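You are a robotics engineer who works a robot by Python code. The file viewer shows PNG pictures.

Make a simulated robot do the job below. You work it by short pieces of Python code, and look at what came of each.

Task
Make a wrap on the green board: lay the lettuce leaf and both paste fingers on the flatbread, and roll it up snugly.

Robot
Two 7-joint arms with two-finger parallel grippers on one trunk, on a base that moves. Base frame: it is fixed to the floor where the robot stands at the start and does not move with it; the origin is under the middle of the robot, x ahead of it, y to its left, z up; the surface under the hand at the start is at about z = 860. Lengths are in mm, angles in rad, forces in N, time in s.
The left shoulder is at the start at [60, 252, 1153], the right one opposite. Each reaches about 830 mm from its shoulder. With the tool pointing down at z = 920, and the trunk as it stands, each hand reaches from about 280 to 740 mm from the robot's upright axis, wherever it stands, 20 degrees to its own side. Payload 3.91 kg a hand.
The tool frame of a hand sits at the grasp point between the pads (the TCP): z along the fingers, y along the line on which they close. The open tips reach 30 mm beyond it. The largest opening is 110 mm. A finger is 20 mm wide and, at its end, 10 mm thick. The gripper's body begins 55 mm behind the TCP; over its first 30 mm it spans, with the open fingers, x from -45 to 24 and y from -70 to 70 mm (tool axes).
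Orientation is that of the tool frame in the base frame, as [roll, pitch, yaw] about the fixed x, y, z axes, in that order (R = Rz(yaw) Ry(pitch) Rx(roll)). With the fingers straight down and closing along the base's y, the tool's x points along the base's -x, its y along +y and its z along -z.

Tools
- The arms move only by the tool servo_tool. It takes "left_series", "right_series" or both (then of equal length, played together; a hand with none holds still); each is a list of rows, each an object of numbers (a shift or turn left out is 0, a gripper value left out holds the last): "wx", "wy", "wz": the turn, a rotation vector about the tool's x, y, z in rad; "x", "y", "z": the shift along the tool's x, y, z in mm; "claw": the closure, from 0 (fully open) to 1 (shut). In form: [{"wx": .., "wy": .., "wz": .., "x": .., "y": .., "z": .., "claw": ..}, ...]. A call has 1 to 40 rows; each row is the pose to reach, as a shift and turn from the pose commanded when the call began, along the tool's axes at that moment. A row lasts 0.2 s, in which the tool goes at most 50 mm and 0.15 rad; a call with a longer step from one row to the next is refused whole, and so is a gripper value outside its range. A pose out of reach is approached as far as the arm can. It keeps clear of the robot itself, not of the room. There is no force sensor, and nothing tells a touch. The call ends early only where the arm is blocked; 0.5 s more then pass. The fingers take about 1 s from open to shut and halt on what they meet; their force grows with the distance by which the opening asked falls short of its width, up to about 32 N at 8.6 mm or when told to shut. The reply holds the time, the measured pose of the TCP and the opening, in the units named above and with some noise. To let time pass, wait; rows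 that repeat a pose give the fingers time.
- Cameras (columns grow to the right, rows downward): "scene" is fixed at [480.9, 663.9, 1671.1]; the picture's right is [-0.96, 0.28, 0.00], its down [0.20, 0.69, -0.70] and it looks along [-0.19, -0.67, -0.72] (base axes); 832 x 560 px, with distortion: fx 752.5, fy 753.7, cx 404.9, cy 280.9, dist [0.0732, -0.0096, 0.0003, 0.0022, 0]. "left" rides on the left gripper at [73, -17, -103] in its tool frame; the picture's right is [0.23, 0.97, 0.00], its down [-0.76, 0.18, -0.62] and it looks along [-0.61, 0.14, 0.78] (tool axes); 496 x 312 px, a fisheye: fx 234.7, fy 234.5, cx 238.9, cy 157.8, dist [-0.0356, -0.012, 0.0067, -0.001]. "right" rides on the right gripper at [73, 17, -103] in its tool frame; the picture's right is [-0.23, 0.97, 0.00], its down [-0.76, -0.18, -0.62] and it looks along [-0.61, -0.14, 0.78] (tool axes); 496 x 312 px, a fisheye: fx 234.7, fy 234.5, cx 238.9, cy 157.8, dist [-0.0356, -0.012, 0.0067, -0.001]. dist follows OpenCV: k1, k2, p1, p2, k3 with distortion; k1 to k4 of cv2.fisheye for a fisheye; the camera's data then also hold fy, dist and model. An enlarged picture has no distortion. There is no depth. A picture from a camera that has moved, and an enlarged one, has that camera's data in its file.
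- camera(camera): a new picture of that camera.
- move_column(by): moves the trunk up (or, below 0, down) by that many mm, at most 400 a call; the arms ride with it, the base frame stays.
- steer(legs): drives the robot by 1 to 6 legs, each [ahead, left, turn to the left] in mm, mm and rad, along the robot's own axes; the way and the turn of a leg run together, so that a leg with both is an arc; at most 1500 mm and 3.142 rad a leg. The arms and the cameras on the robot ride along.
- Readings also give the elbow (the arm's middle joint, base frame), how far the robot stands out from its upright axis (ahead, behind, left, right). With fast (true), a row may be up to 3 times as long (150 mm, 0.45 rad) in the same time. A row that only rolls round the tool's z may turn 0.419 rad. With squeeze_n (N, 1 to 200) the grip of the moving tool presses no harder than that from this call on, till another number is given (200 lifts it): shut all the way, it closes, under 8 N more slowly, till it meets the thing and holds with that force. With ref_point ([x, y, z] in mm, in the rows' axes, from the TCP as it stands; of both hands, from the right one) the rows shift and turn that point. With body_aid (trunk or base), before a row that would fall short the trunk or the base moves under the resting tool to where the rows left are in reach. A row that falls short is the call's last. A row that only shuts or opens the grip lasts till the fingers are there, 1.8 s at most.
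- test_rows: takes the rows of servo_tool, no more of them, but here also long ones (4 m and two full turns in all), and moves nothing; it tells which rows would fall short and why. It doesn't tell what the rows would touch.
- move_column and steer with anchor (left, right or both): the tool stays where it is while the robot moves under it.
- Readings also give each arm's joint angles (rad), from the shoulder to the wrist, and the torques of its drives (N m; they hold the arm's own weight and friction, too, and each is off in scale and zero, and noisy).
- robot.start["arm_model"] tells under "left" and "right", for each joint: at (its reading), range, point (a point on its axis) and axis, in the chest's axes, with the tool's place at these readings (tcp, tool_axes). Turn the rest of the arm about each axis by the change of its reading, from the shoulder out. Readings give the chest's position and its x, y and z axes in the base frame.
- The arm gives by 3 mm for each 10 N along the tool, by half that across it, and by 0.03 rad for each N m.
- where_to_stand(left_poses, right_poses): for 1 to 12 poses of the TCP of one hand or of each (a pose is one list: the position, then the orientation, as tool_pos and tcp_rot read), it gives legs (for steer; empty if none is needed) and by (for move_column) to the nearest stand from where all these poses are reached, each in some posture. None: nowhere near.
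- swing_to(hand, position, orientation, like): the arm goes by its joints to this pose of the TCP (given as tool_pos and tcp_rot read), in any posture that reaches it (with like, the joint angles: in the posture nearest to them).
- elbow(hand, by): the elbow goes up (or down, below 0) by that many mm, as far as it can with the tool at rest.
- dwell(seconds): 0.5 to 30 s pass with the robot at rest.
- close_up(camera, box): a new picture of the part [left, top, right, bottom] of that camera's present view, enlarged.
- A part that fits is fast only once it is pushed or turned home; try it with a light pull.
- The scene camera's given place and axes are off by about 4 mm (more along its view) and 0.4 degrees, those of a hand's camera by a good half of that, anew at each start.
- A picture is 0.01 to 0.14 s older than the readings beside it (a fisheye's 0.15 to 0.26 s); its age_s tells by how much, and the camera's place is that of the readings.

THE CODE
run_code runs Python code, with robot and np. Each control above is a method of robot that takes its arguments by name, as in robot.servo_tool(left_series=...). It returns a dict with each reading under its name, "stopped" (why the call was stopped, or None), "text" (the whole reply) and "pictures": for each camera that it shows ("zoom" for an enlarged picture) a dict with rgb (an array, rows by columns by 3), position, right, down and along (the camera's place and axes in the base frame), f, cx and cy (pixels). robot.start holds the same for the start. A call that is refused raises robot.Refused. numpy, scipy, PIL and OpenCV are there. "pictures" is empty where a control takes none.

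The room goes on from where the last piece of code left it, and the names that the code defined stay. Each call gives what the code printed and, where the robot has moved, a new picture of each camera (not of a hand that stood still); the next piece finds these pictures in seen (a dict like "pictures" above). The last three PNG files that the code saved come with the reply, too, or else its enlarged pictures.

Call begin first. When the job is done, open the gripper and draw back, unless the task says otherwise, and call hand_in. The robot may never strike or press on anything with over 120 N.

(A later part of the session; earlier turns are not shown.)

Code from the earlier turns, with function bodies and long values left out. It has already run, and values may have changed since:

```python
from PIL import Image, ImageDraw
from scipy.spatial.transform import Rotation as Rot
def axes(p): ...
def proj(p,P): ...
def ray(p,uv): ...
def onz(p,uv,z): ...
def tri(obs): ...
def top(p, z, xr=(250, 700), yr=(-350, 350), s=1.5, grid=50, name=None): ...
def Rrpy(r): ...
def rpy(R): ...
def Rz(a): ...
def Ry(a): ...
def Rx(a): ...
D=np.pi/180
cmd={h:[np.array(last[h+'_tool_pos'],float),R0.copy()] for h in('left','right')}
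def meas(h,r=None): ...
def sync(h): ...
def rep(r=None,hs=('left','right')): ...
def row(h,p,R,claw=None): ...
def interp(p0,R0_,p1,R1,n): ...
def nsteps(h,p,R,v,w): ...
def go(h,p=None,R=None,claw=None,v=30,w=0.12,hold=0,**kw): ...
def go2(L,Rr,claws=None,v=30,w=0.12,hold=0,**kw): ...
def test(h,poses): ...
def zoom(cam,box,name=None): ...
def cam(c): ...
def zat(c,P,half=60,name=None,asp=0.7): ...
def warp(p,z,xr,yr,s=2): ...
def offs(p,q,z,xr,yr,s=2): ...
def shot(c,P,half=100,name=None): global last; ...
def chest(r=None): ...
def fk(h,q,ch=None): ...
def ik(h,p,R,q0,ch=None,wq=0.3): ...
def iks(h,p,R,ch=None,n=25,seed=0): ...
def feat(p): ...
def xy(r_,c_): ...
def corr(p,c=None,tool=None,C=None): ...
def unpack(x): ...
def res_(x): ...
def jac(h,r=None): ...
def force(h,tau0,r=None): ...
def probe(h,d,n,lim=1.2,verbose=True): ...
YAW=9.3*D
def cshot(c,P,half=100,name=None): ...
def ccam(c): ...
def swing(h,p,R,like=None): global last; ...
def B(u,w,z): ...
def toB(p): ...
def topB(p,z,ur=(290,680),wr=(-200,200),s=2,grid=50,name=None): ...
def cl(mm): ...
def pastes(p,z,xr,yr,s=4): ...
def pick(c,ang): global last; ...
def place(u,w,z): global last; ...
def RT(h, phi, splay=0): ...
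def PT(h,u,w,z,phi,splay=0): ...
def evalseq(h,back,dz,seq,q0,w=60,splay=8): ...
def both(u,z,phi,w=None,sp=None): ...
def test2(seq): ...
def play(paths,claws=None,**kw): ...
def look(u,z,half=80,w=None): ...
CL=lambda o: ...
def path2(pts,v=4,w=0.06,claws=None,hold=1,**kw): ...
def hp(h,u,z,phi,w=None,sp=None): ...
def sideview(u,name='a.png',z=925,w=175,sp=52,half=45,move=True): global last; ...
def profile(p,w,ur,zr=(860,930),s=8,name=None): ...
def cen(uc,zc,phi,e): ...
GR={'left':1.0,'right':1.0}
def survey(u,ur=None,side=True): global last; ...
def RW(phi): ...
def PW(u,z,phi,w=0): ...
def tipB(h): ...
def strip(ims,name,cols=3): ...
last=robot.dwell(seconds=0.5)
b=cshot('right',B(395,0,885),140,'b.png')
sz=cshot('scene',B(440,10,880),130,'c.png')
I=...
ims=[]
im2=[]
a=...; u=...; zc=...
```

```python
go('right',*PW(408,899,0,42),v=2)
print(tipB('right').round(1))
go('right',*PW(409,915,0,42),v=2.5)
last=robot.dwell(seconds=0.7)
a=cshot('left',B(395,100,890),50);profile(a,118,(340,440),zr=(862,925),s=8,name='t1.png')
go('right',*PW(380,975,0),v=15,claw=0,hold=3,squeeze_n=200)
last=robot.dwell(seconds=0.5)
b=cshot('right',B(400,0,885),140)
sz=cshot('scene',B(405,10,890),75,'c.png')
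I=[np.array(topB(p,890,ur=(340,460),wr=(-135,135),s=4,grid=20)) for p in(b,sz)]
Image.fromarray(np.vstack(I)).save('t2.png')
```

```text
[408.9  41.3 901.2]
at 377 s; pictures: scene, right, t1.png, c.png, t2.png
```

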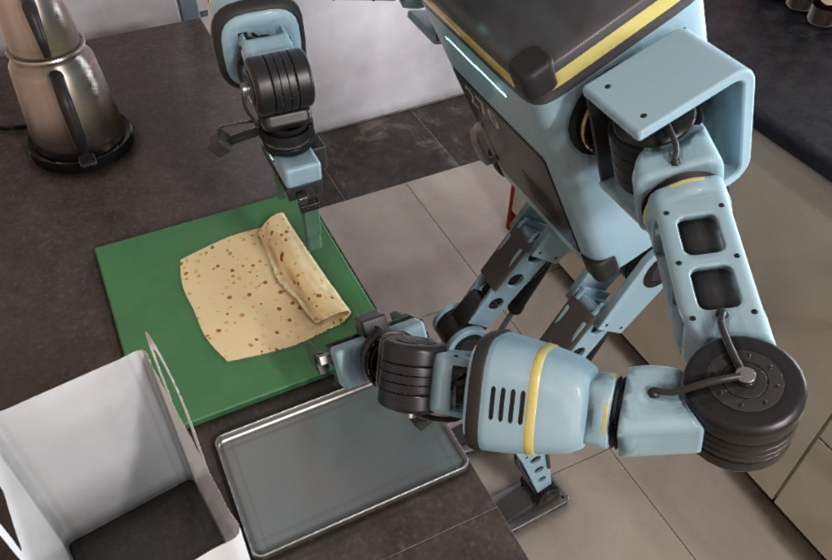

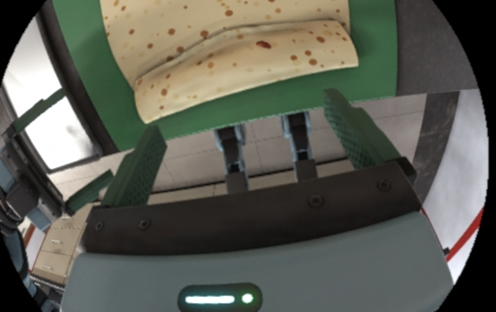

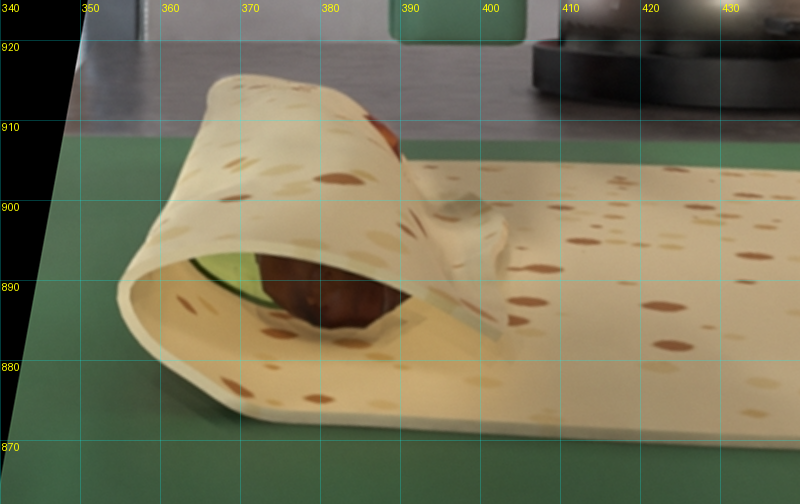

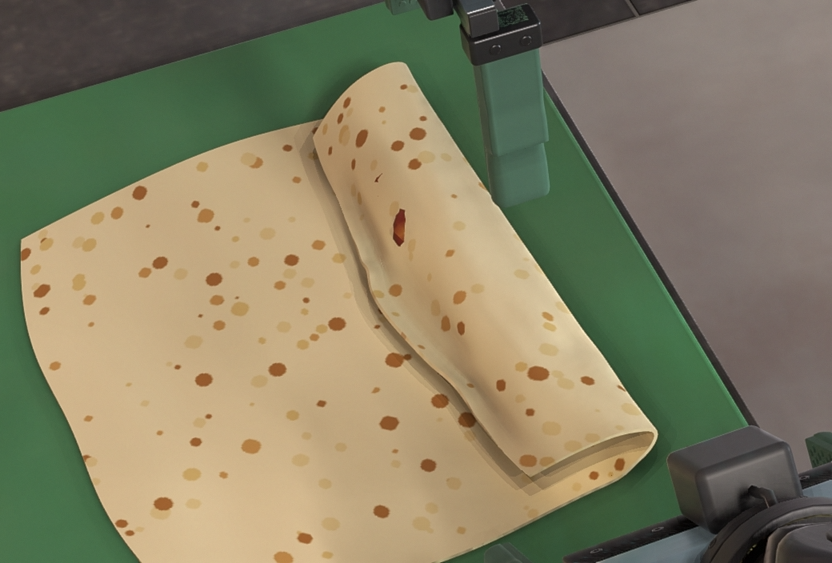

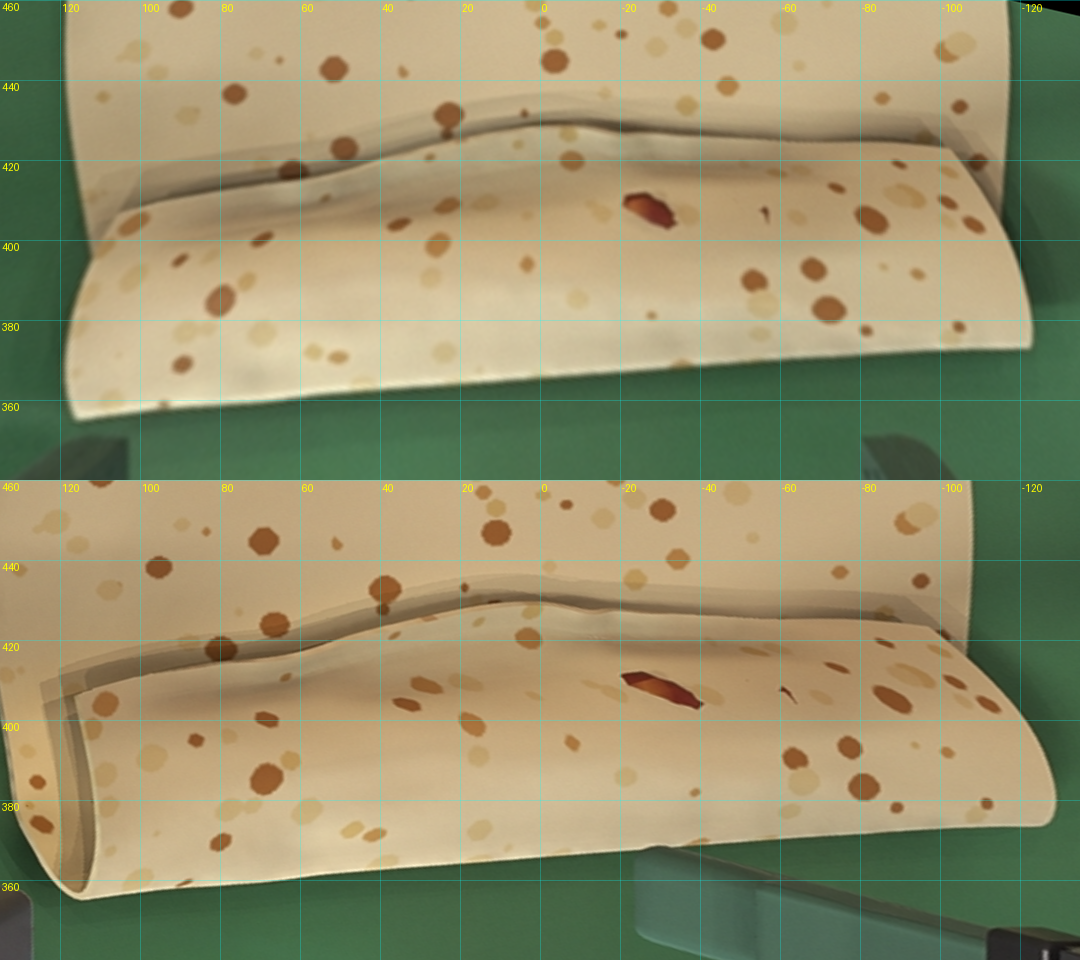

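```python
piv=B(390,-1.5,0); RB=Rz(YAW+2.6*D); OB=piv-RB@np.array([390,0,0.])
def path3(pts,v=4,w=0.06,claws=None,hold=1,**kw):
    # pts: list of (left(u,z,phi), right(u,z,phi)[, (opening_l, opening_r)])
    P={'left':[],'right':[]};C={'left':[],'right':[]};cur={h:tuple(cmd[h]) for h in P}
    oc={h:last[h+'_opening'] for h in P}
    for s in pts:
        T={'left':hp('left',*s[0]),'right':hp('right',*s[1])}
        n=max(max(1,int(np.ceil(np.linalg.norm(T[h][0]-cur[h][0])/v)),int(np.ceil(Rot.from_matrix(cur[h][1].T@T[h][1]).magnitude()/w))) for h in P)
        for k,h in enumerate(P):
            P[h]+=interp(*cur[h],*T[h],n);cur[h]=T[h]
            if len(s)>2: C[h]+=[cl(o) for o in np.linspace(oc[h],s[2][k],n+1)[1:]];oc[h]=s[2][k]
    for h in P:
        P[h]+=[P[h][-1]]*hold
        if C[h]: C[h]+=[C[h][-1]]*hold
    return play(P,C if C['left'] else claws,**kw)
def bk(ub,zb,phi,o): return (ub+o/2*np.cos(phi*D),zb+o/2*np.sin(phi*D),phi)
WG=48
go('left',*hp('left',388,975,0,185,25),v=15,w=0.08)
go('right',*hp('right',392,975,0,90),w=0.14,claw=cl(54))
go('left',*hp('left',388,955,0,110),v=20,w=0.08,claw=cl(54))
path3([(bk(361,925,12,54),bk(365,925,12,54))],v=15,w=0.08)
path3([(bk(361,895,12,54),bk(365,895,12,54))],v=8)
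path3([(bk(361,876,12,54),bk(365,876,12,54))],v=4)
rep()
a,b=look(392,886,85);Image.open('h.png').save('a.png')
path3([(bk(374,876,12,42),bk(379.5,876,12,42),(42,42))],v=2,hold=2)
rep()
a,b=look(392,886,85)
```

```text
left pos [ 401.6 -102.4  909.5] err [ 1.  -0.5 -1.3] rerr [-0.003 -0.002 -0.001] open 54.0 q [ 2.03  0.45 -1.77  2.06  1.27 -1.33  0.13]
right pos [ 427.  -197.6  911.1] err [1.6 2.6 0.3] rerr [ 0.001  0.005 -0.002] open 54.3 q [ 2.14  0.42 -1.88  2.02  1.35 -1.2   0.03]
left pos [407.4 -99.8 909.8] err [-0.2  0.7  0.2] rerr [-0.004 -0.    -0.001] open 42.1 q [ 2.02  0.45 -1.76  2.04  1.27 -1.33  0.11]
right pos [ 436.2 -197.9  910.9] err [2.3 0.5 1.3] rerr [ 0.001  0.005 -0.002] open 41.7 q [ 2.13  0.42 -1.88  1.99  1.36 -1.2  -0.  ]
at 389 s; pictures: scene, right, left, a.png, h.png
```

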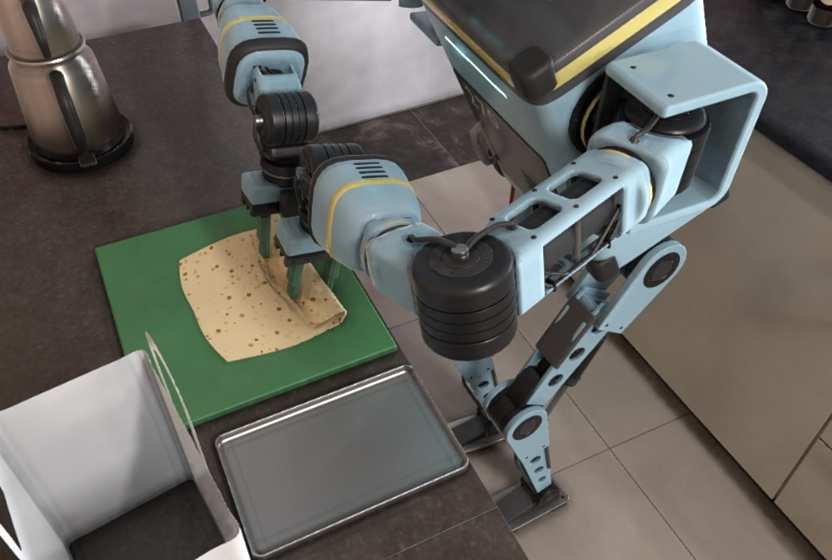

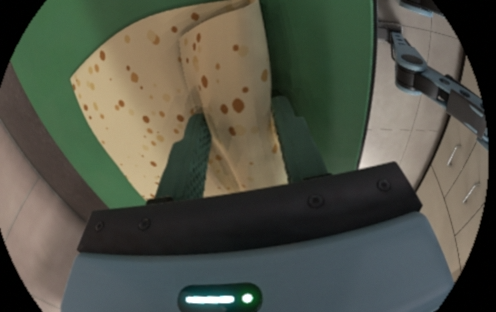

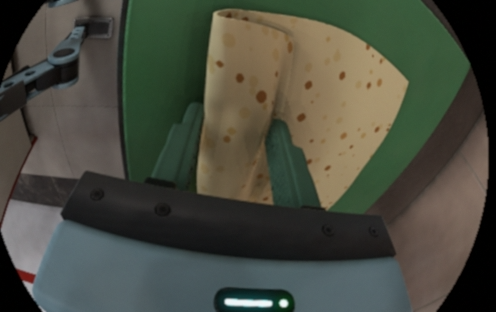

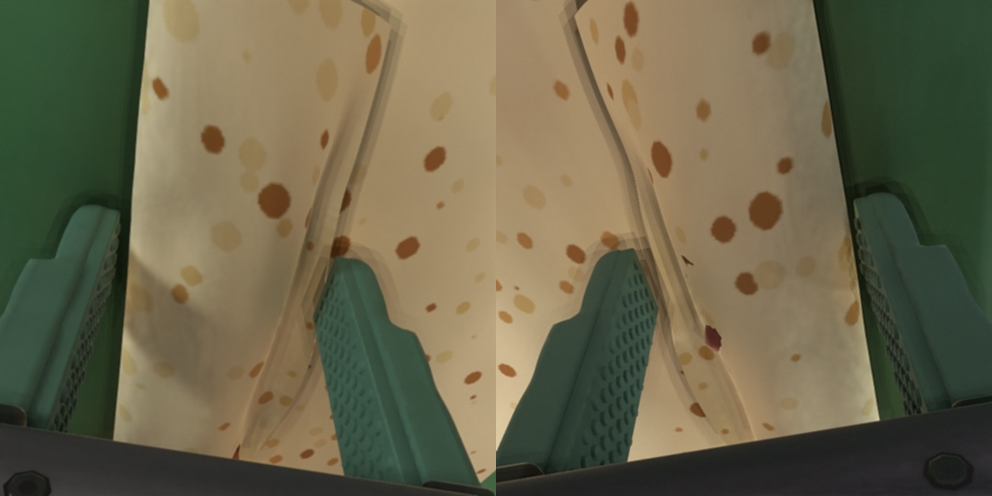

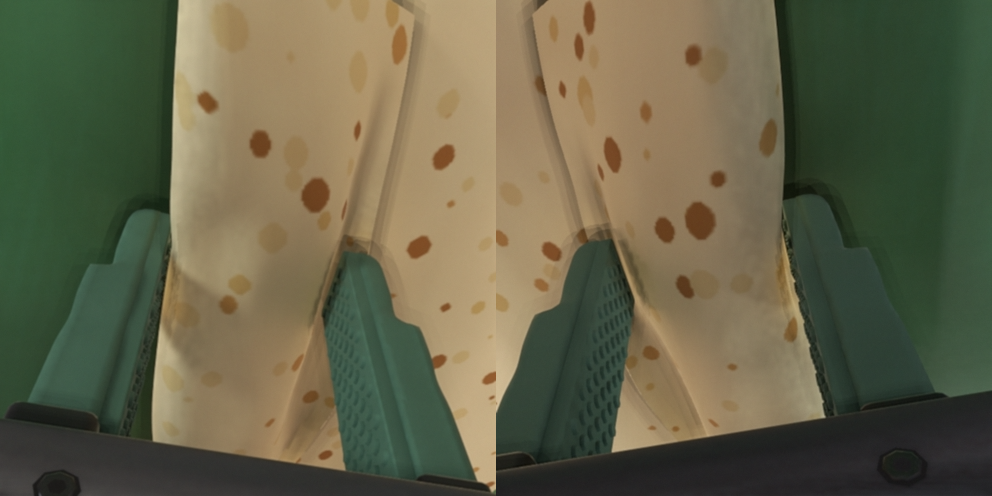

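```python
uL,uR=391.5,397
path3([((uL+0.5,878.8,10),(uR+0.5,878.3,10),(37,37))],v=2,hold=2)
path3([((uL,878.3,10),(uR,877.8,10))],claws=GR,squeeze_n=6,hold=4)
last=robot.dwell(seconds=1.0)
rep();print(tipB('left').round(1),tipB('right').round(1))
a,b=look(392,886,85);Image.open('h.png').save('a.png')
path3([((uL+2,888,8),(uR+2,888,8))],v=2.5)
rep()
a,b=look(392,895,85)
sz=cshot('scene',B(400,40,890),70,'c.png')
```

```text
left pos [ 406.7 -102.1  907.4] err [ 1.  -1.2 -0.3] rerr [-0.001 -0.004 -0.002] open 30.4 q [ 2.04  0.44 -1.78  2.02  1.32 -1.31  0.09]
right pos [ 432.6 -198.8  907.1] err [ 0.7 -0.  -0.1] rerr [ 0.004  0.004 -0.003] open 30.3 q [ 2.13  0.42 -1.88  1.98  1.39 -1.19 -0.02]
[392.4  46.5 878. ] [397.6 -48.  877.7]
left pos [ 408.1 -101.1  917.4] err [-0.5 -0.8 -0.2] rerr [-0.001 -0.007 -0.003] open 30.4 q [ 2.05  0.44 -1.75  2.    1.38 -1.32  0.05]
right pos [ 436.3 -198.   917.5] err [ 1.4  0.2 -0.1] rerr [ 0.001  0.001 -0.   ] open 30.3 q [ 2.14  0.42 -1.86  1.95  1.46 -1.21 -0.07]
at 395 s; pictures: scene, right, left, a.png, h.png, c.png
```

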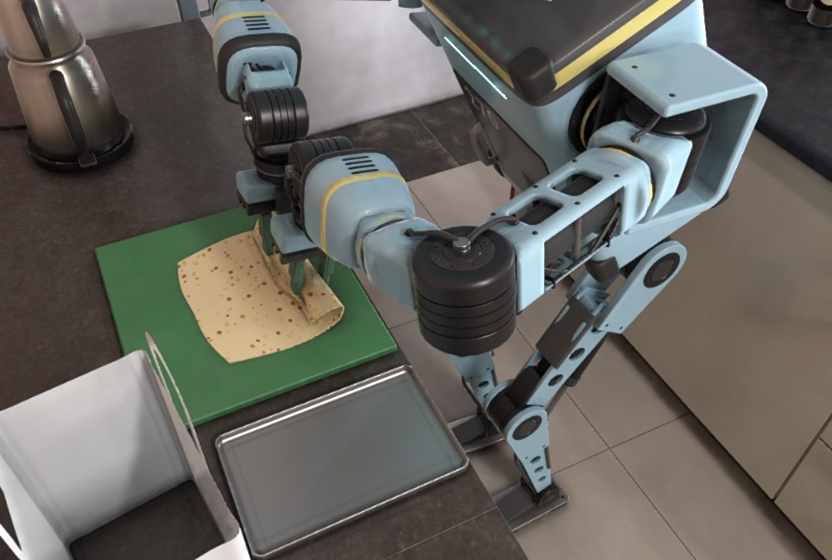

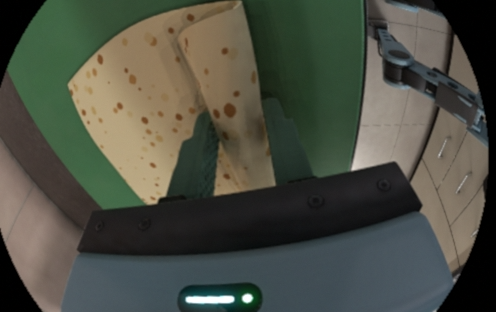

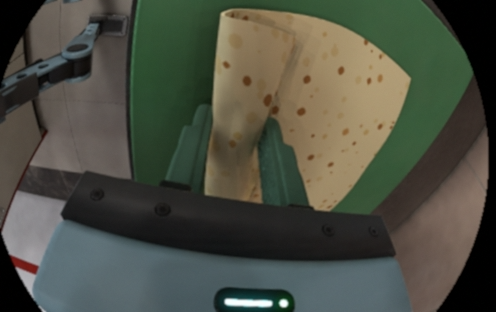

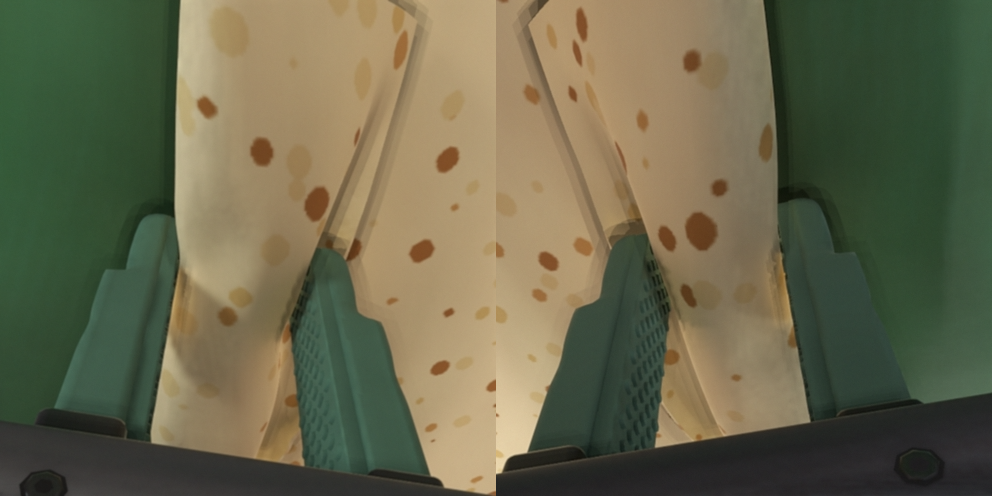

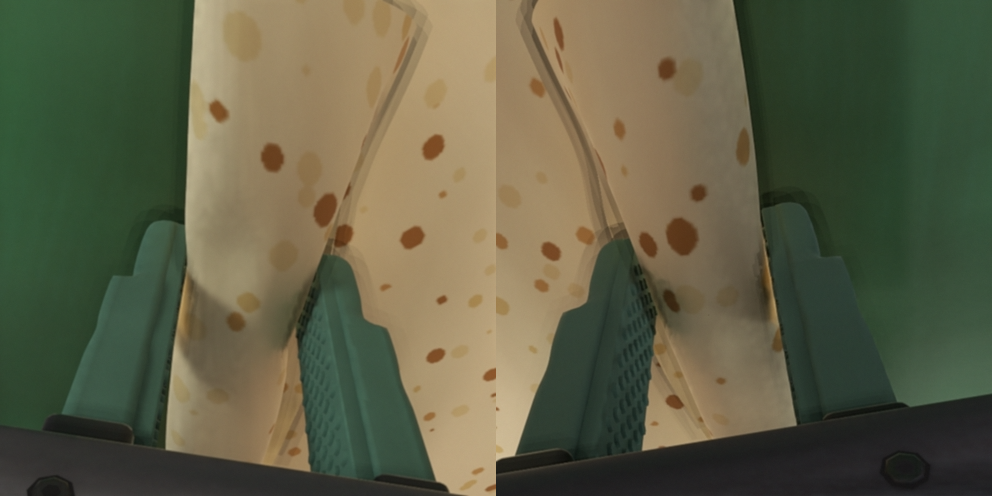

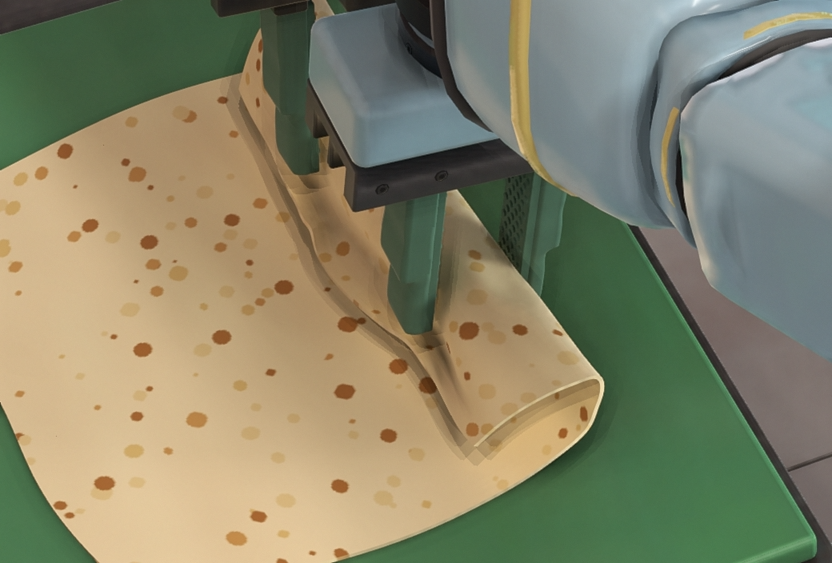

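```python
E=8
def c2(ul,ur,z,phi,e=None): 
    e=E if e is None else e
    return (cen(ul,z,phi,e),cen(ur,z,phi,e))
path3([c2(396,401,912,4)],v=3)
rep()
sz=cshot('scene',B(400,40,890),70,'a.png')
path3([c2(400,404,912,-20)],v=3,w=0.05)
sz=cshot('scene',B(400,60,890),60,'c.png')
path3([c2(404,408,911,-48)],v=3,w=0.05)
rep()
a,b=look(400,895,100)
```

```text
left pos [ 413.8 -100.9  932.4] err [ 0.2 -1.7 -1.4] rerr [-0.004 -0.003 -0.001] open 30.4 q [ 2.06  0.44 -1.71  1.94  1.5  -1.35 -0.02]
right pos [ 441.4 -196.7  933. ] err [ 2.   0.5 -0.8] rerr [-0.     0.005 -0.003] open 30.4 q [ 2.15  0.42 -1.82  1.89  1.58 -1.26 -0.16]
left pos [438.8 -94.6 926.7] err [-0.1 -0.7  1.1] rerr [-0.004 -0.002 -0.005] open 30.2 q [ 1.85  0.2  -1.6   1.06  2.19 -1.86 -0.56]
right pos [ 464.3 -192.   924.7] err [ 0.6  0.1 -0.9] rerr [0.001 0.003 0.003] open 30.4 q [ 1.91  0.11 -1.72  0.93  2.25 -1.9  -0.7 ]
at 403 s; pictures: scene, right, left, a.png, c.png, h.png
```

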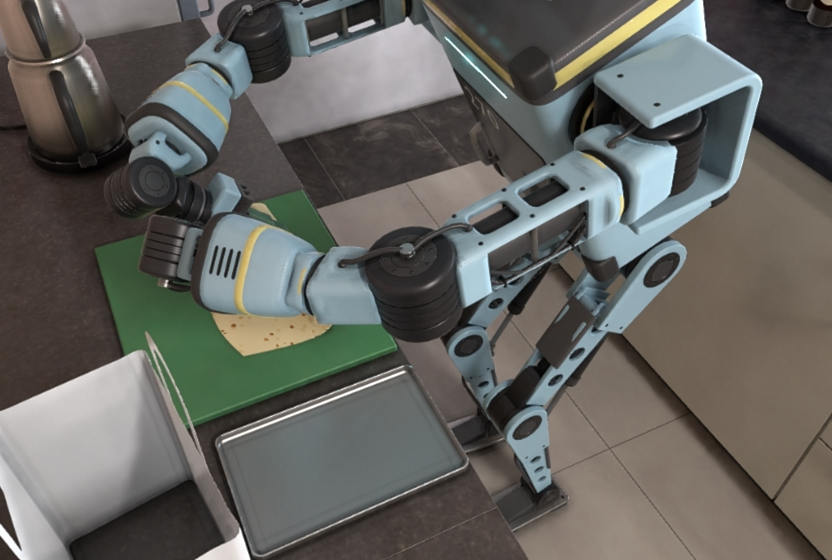

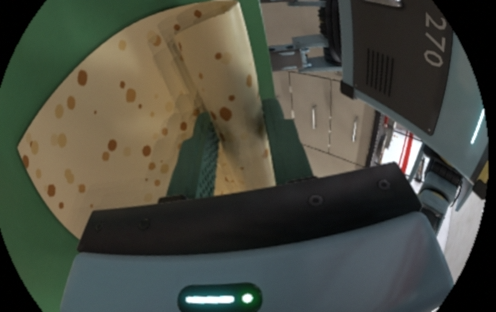

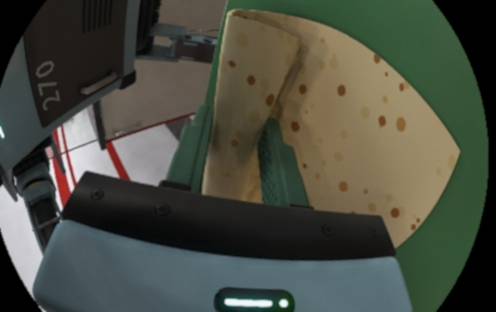

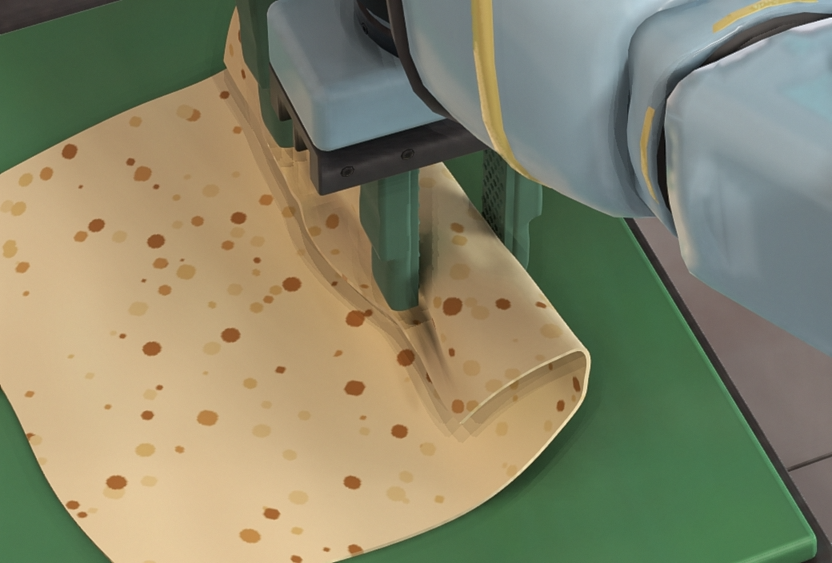

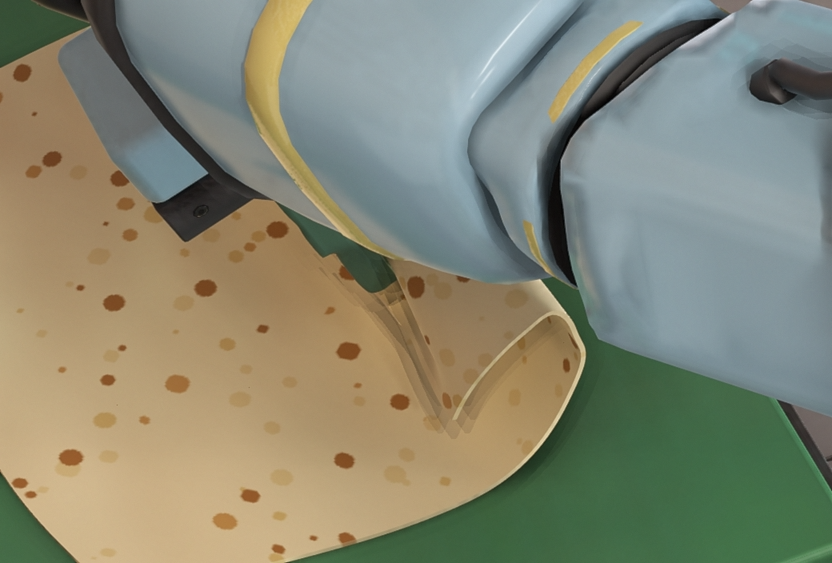

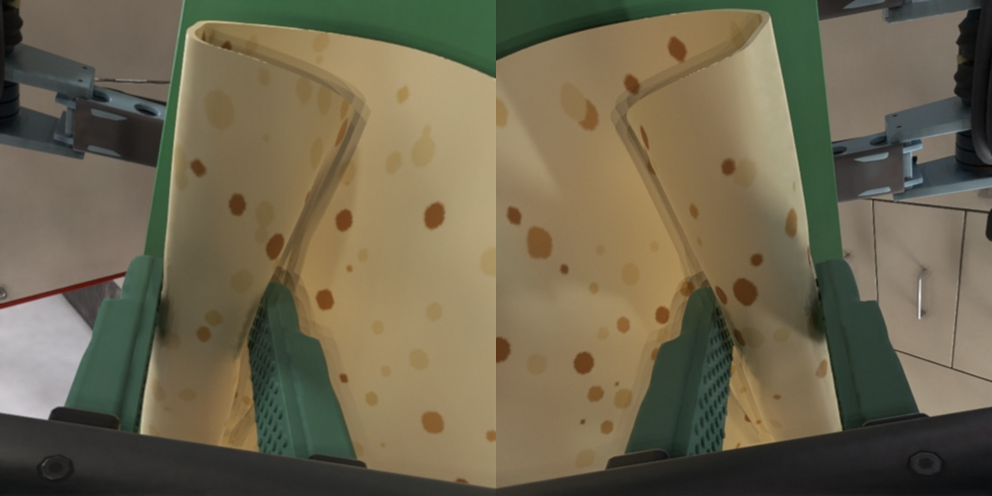

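```python
path3([c2(406,409,899.5,-48)],v=2.5)
rep()
a,b=look(400,888,100);Image.open('h.png').save('a.png')
path3([c2(397,400,895.3,-32),c2(387,390,889.3,-15)],v=2.5,w=0.05)
rep();print(tipB('left').round(1),tipB('right').round(1))
a,b=look(388,886,100)
sz=cshot('scene',B(390,70,886),55,'c.png')
```

```text
left pos [441.5 -93.6 913.8] err [ 0.7 -0.1 -0.3] rerr [-0.003 -0.003 -0.004] open 30.4 q [ 1.83  0.18 -1.6   1.02  2.17 -1.86 -0.58]
right pos [ 467.1 -192.3  914.2] err [ 2.5 -0.4  0.1] rerr [0.001 0.003 0.002] open 30.4 q [ 1.89  0.1  -1.73  0.9   2.23 -1.9  -0.73]
left pos [412.6 -99.9 911.4] err [ 0.7 -0.3  1. ] rerr [-0.004 -0.002 -0.001] open 30.3 q [ 1.97  0.41 -1.68  1.7   1.79 -1.43 -0.25]
right pos [ 437.7 -197.9  911.2] err [2.  0.1 0.8] rerr [0.002 0.004 0.003] open 30.5 q [ 2.05  0.36 -1.78  1.64  1.88 -1.38 -0.39]
[385.6  47.4 882.5] [389.8 -48.3 882.4]
at 408 s; pictures: scene, right, left, a.png, h.png, c.png
```

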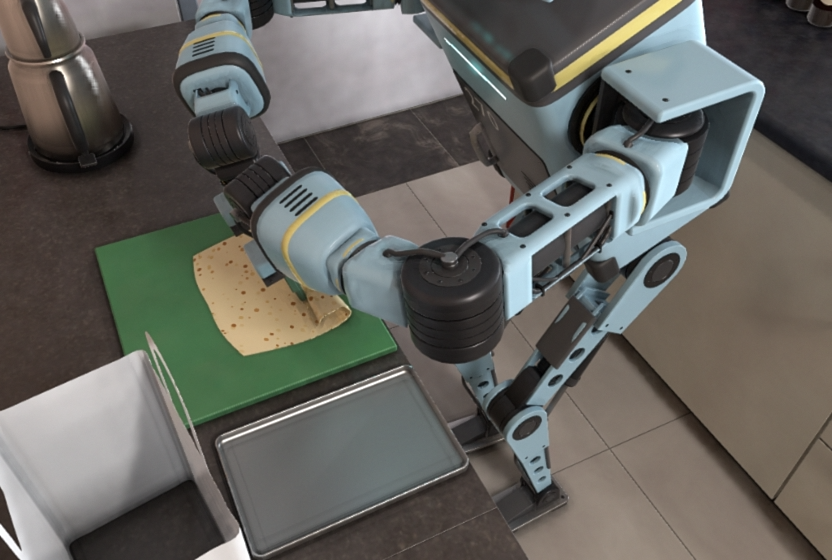

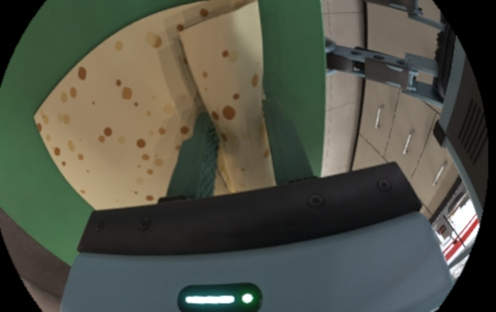

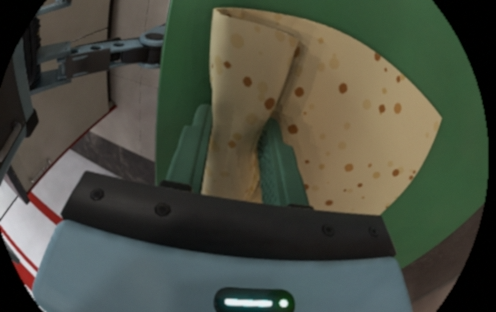

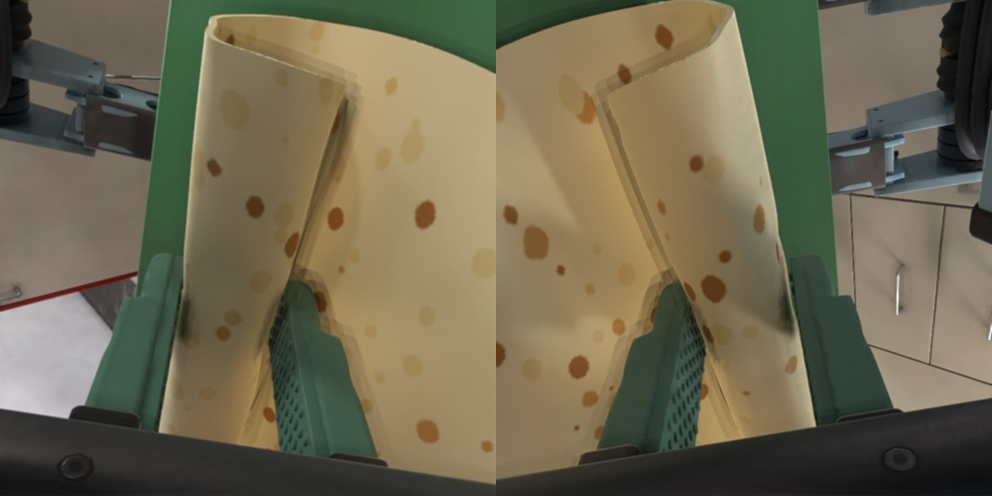

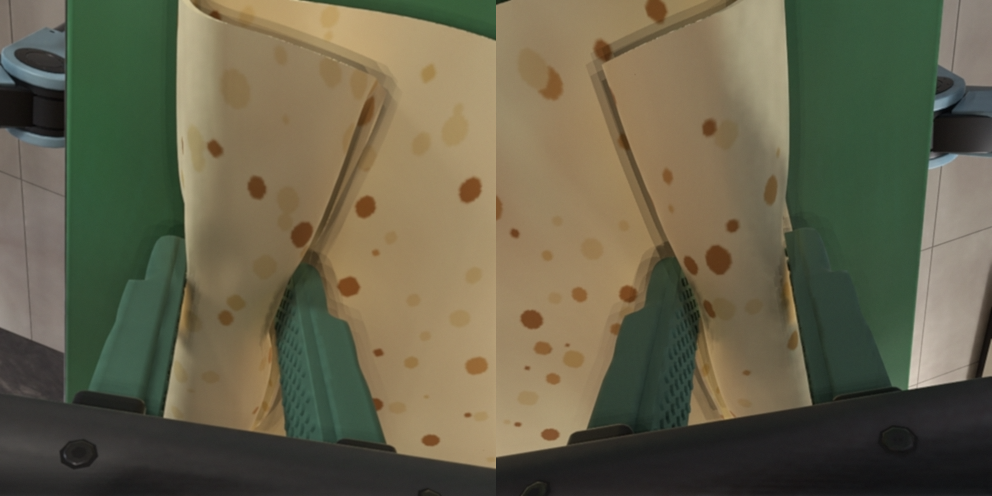

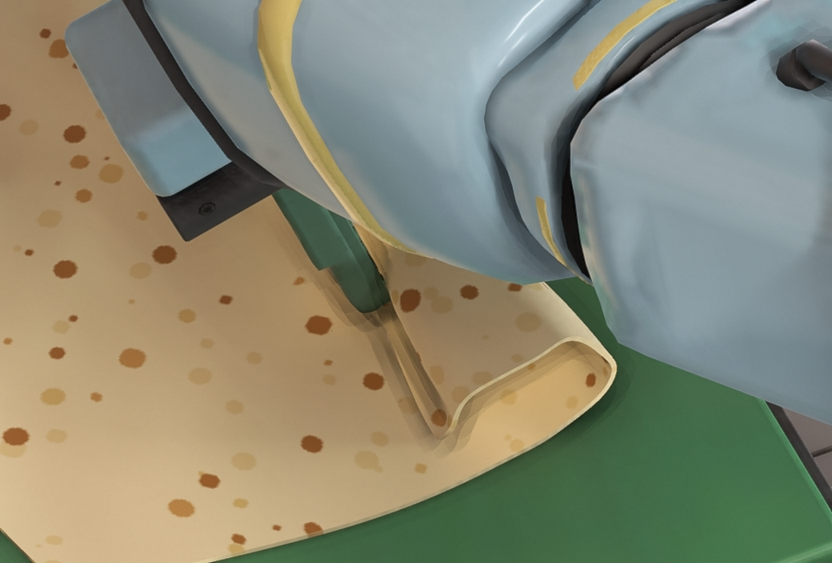

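```python
path3([c2(387,389.5,887.6,-14)],v=2)
print(tipB('left').round(1),tipB('right').round(1))
def corner(uc,zc,phi,e,r):
    # back finger's inner tip corner for a pad touching the roll e above its tip
    a=phi*D
    return uc-r*np.cos(a)+e*np.sin(a), zc-r*np.sin(a)-e*np.cos(a)
UL,UR=387,389.5
pts=[]
for k,(d,phi,o) in enumerate([(0.5,-12,34),(1.2,-9,37.5),(2,-6,41),(3,-3,44.5),(4,0,48)]):
    e=8-d-(phi+14)*D*14.5
    pts.append(tuple(bk(*corner(U+d,887.5,phi,e,15.0),phi,o) for U in(UL,UR))+((o,o),))
    print(np.round(corner(UL+d,887.5,phi,e,15.0),1),round(e,1))
path3(pts,v=4,w=0.06,squeeze_n=200)
rep()
a,b=look(392,886,100);Image.open('h.png').save('a.png')
def cyc(U,d,r=14.3,zc=887.5,a0=-16):
    al=a0*D+d/14.3
    return U+d-r*np.cos(al),zc+r*np.sin(al)
pts=[tuple(bk(*cyc(U,d),0,48) for U in(UL,UR)) for d in(6,8,10,12,14)]
path3(pts,v=4)
rep()
a,b=look(400,886,100)
sz=cshot('scene',B(400,60,886),60,'c.png')
```

```text
[385.7  48.  881.8] [388.5 -48.6 880.4]
[371.4 883.8] 7.0
[372.5 884.4] 5.5
[373.7 885.1] 4.0
[374.9 886.1] 2.2
[376. 887.] 0.5
left pos [418.8 -98.2 916.2] err [-0.2 -0.1 -0.7] rerr [-0.003 -0.002 -0.002] open 47.7 q [ 2.06  0.44 -1.73  1.87  1.56 -1.33 -0.09]
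right pos [ 444.2 -197.   916.8] err [ 1.8 -0.4 -0.1] rerr [0.003 0.006 0.002] open 48.3 q [ 2.14  0.41 -1.83  1.83  1.65 -1.25 -0.23]
left pos [433.7 -95.1 927.5] err [0.9 0.1 0.9] rerr [-0.001  0.    -0.002] open 47.7 q [ 2.06  0.43 -1.72  1.82  1.59 -1.35 -0.14]
right pos [ 457.  -192.6  927.6] err [0.9 1.1 1. ] rerr [0.003 0.007 0.004] open 48.3 q [ 2.15  0.39 -1.83  1.77  1.68 -1.25 -0.27]
at 412 s; pictures: scene, right, left, a.png, h.png, c.png
```

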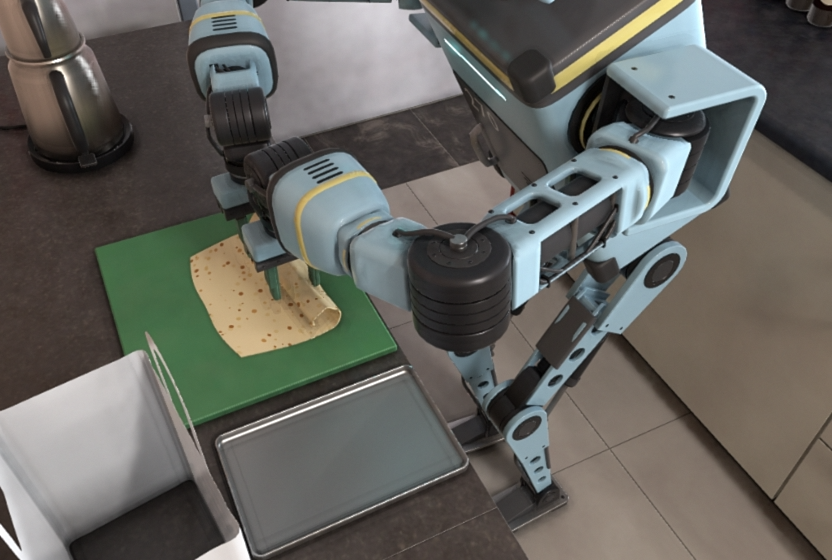

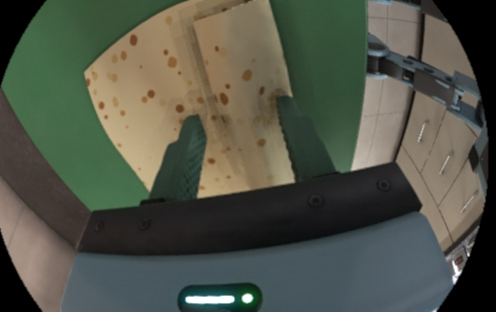

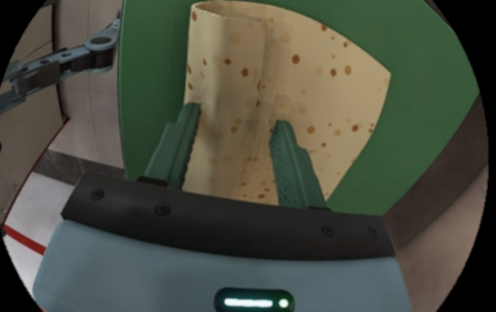

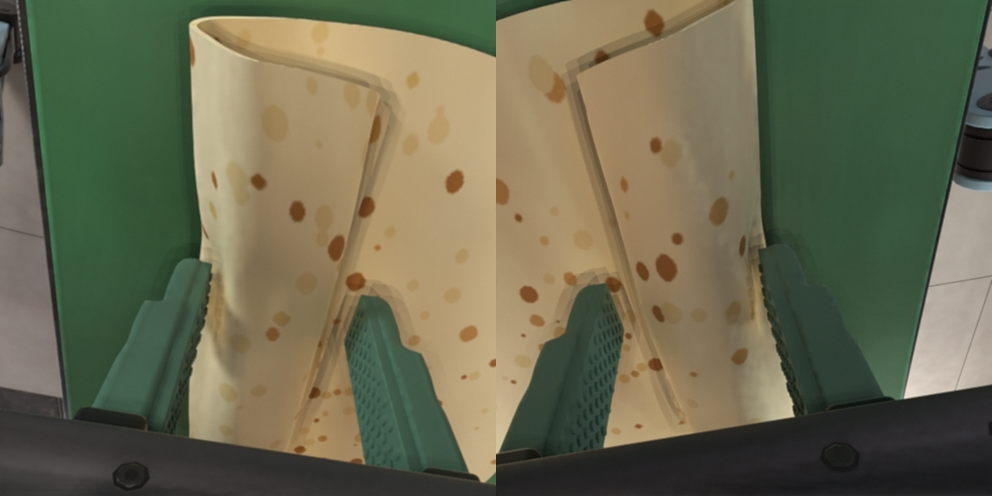

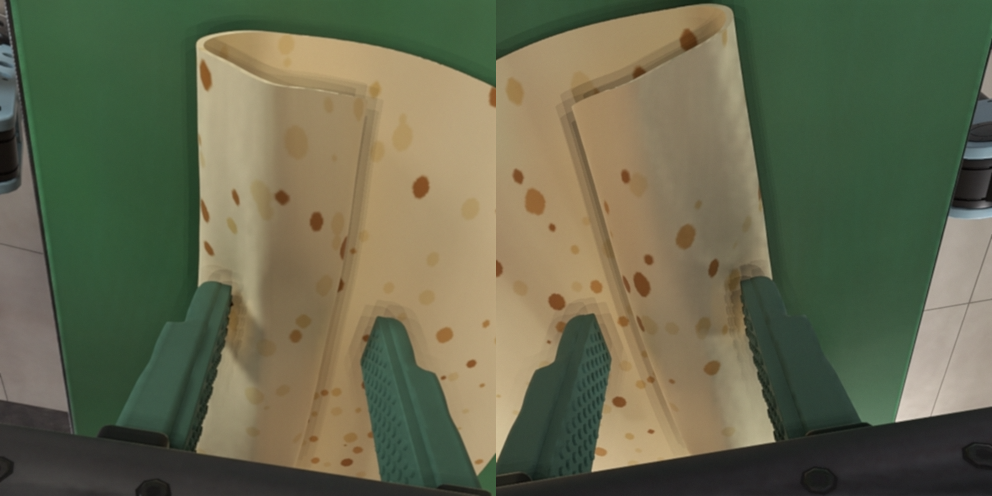

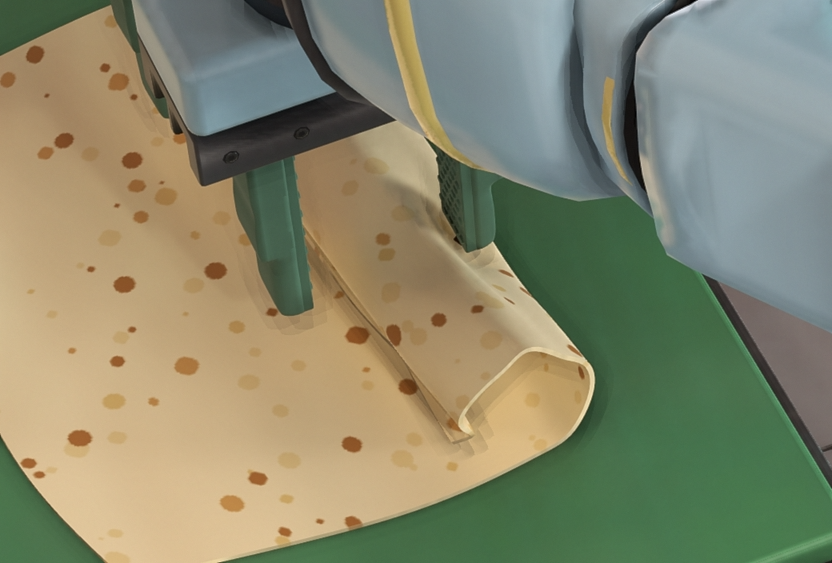

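```python
zs={'left':898,'right':898}
ub={'left':cyc(UL,14)[0],'right':cyc(UR,14)[0]}
print(ub,cyc(UL,14))
def drive(n,du=4,o=48,zmin=897,tgt=1.0,shots=(),view=None):
    ims=[]
    for i in range(n):
        for h in ub: ub[h]+=du if np.isscalar(du) else du[h]
        go2(*[hp(h,*bk(ub[h],zs[h],0,o)) for h in('left','right')],v=6)
        s=''
        for h in ub:
            t=tipB(h);e=t[2]-zs[h];s+=f'{h} ub {ub[h]:.1f} zc {zs[h]:.1f} z {t[2]:.1f} eu {t[0]-o/2-ub[h]:.1f} | '
            zs[h]=max(zmin,zs[h]+np.clip(0.6*(e-tgt),-0.5,1.5))
        print(s)
        if i in shots:
            ims.append(cshot('scene',B(ub['left']+5,80,886),45)['rgb'][::2,::2])
    return ims
ims=drive(5,shots=(0,1,2,3,4))
a,b=look(415,886,100)
sz=cshot('scene',B(415,60,886),60,'c.png')
strip(ims,'t1.png',3)
```

```text
{'left': np.float64(390.0606225105726), 'right': np.float64(392.5606225105726)} (np.float64(390.0606225105726), np.float64(896.7097785067725))
left ub 394.1 zc 898.0 z 896.3 eu 1.2 | right ub 396.6 zc 898.0 z 898.5 eu 1.6 | 
left ub 398.1 zc 897.5 z 897.6 eu -0.3 | right ub 400.6 zc 897.7 z 897.5 eu 1.0 | 
left ub 402.1 zc 897.0 z 897.4 eu 0.5 | right ub 404.6 zc 897.2 z 898.4 eu 0.2 | 
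left ub 406.1 zc 897.0 z 898.2 eu 0.2 | right ub 408.6 zc 897.3 z 897.1 eu 1.8 | 
left ub 410.1 zc 897.1 z 898.7 eu 0.2 | right ub 412.6 zc 897.0 z 896.8 eu 0.5 |
at 415 s; pictures: scene, right, left, h.png, c.png, t1.png
```

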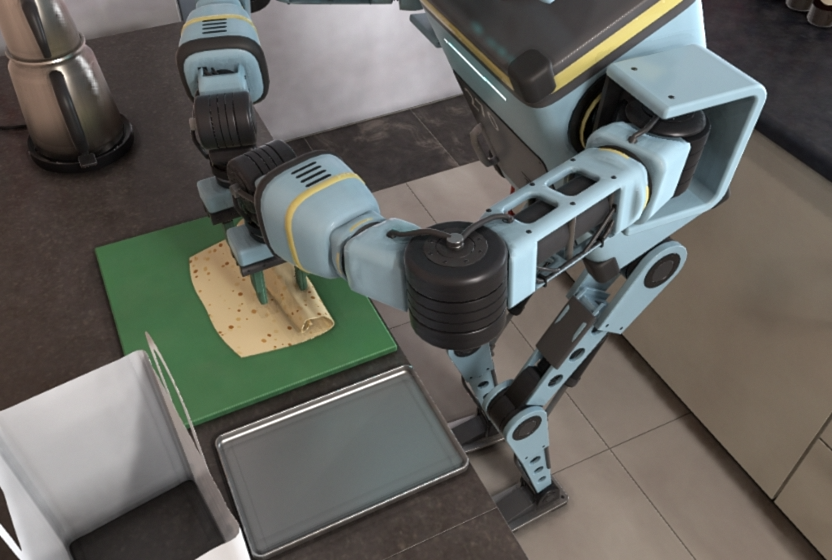

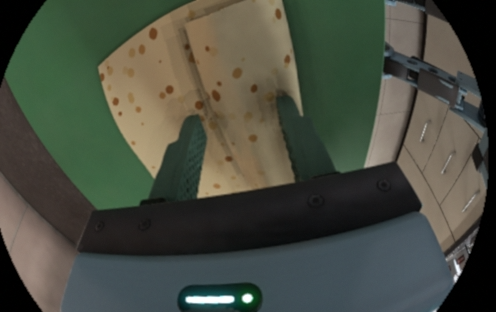

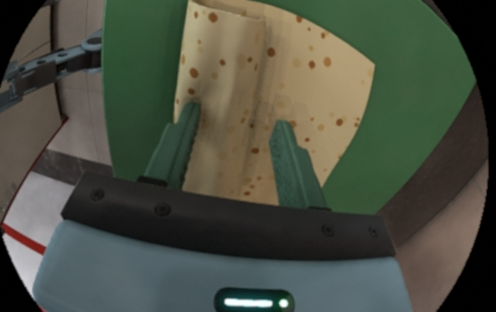

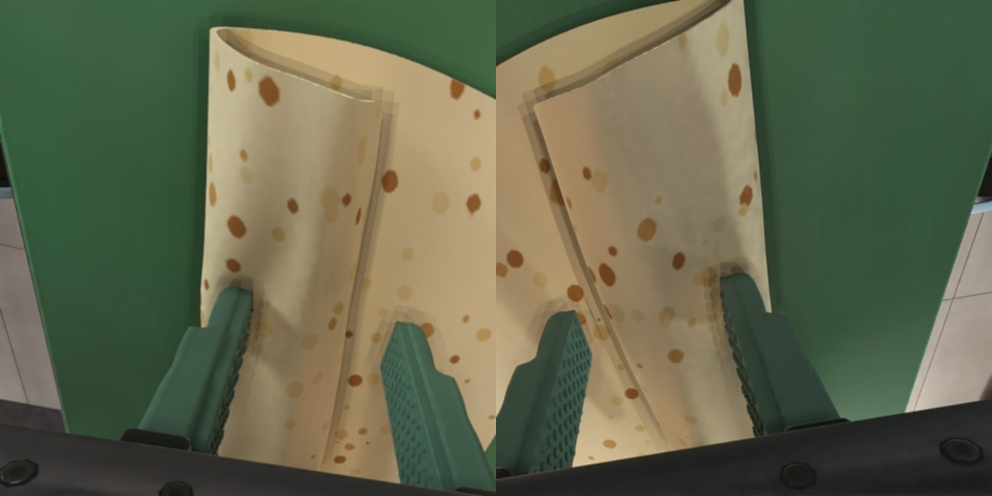

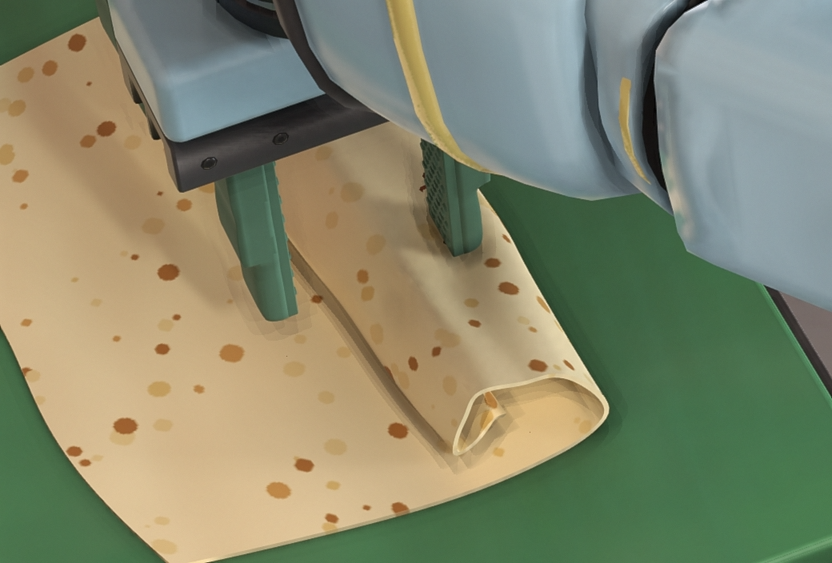

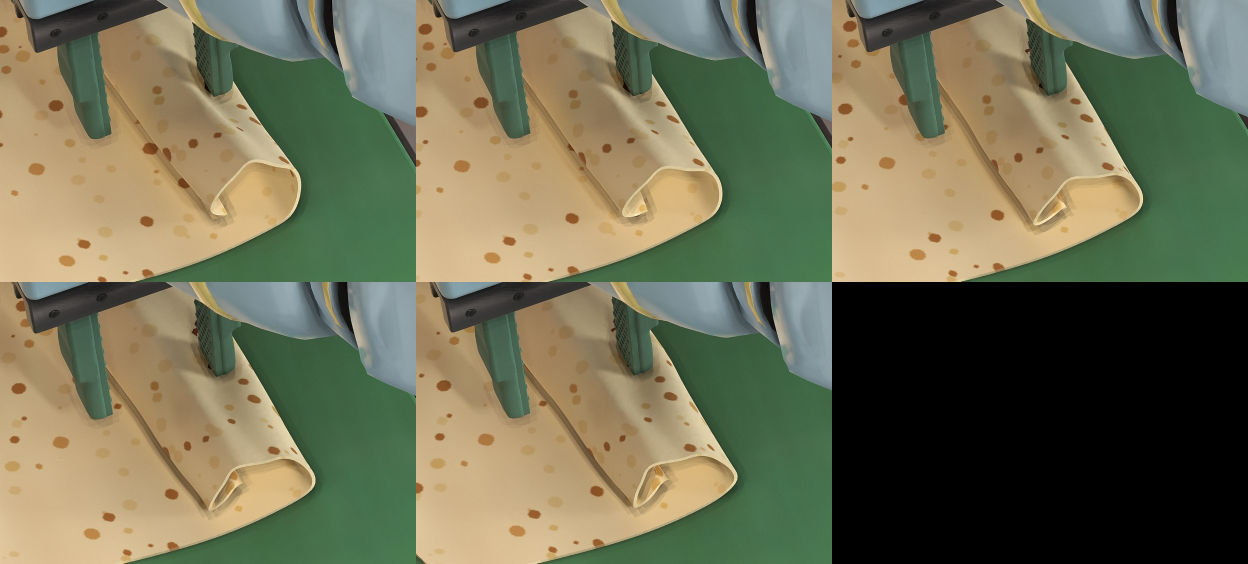

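```python
go('left',*hp('left',*bk(ub['left'],915,0,48)),v=3)
last=robot.dwell(seconds=0.5)
sz=cshot('scene',B(415,60,886),60,'c.png')
def side(u,z=912,w=185,sp=57,ur=None,name='t1.png',move=True):
    global last
    if move:
        go('left',*hp('left',u,965,0,150,20),claw=0,v=20,w=0.1,squeeze_n=200)
        go('left',*hp('left',u,945,0,w,45),v=20,w=0.1)
        go('left',*hp('left',u+12,z,0,w,sp),v=12,w=0.08,hold=1)
        last=robot.dwell(seconds=0.5)
    a=cshot('left',B(u,100,888),42)
    return profile(a,115,ur or (u-45,u+45),zr=(862,925),s=10,name=name)
side(415)
print(toB(ccam('left')['position']))
```

```text
[413.46008271 339.13555332 919.65826976]
at 423 s; pictures: scene, left, c.png, t1.png
```

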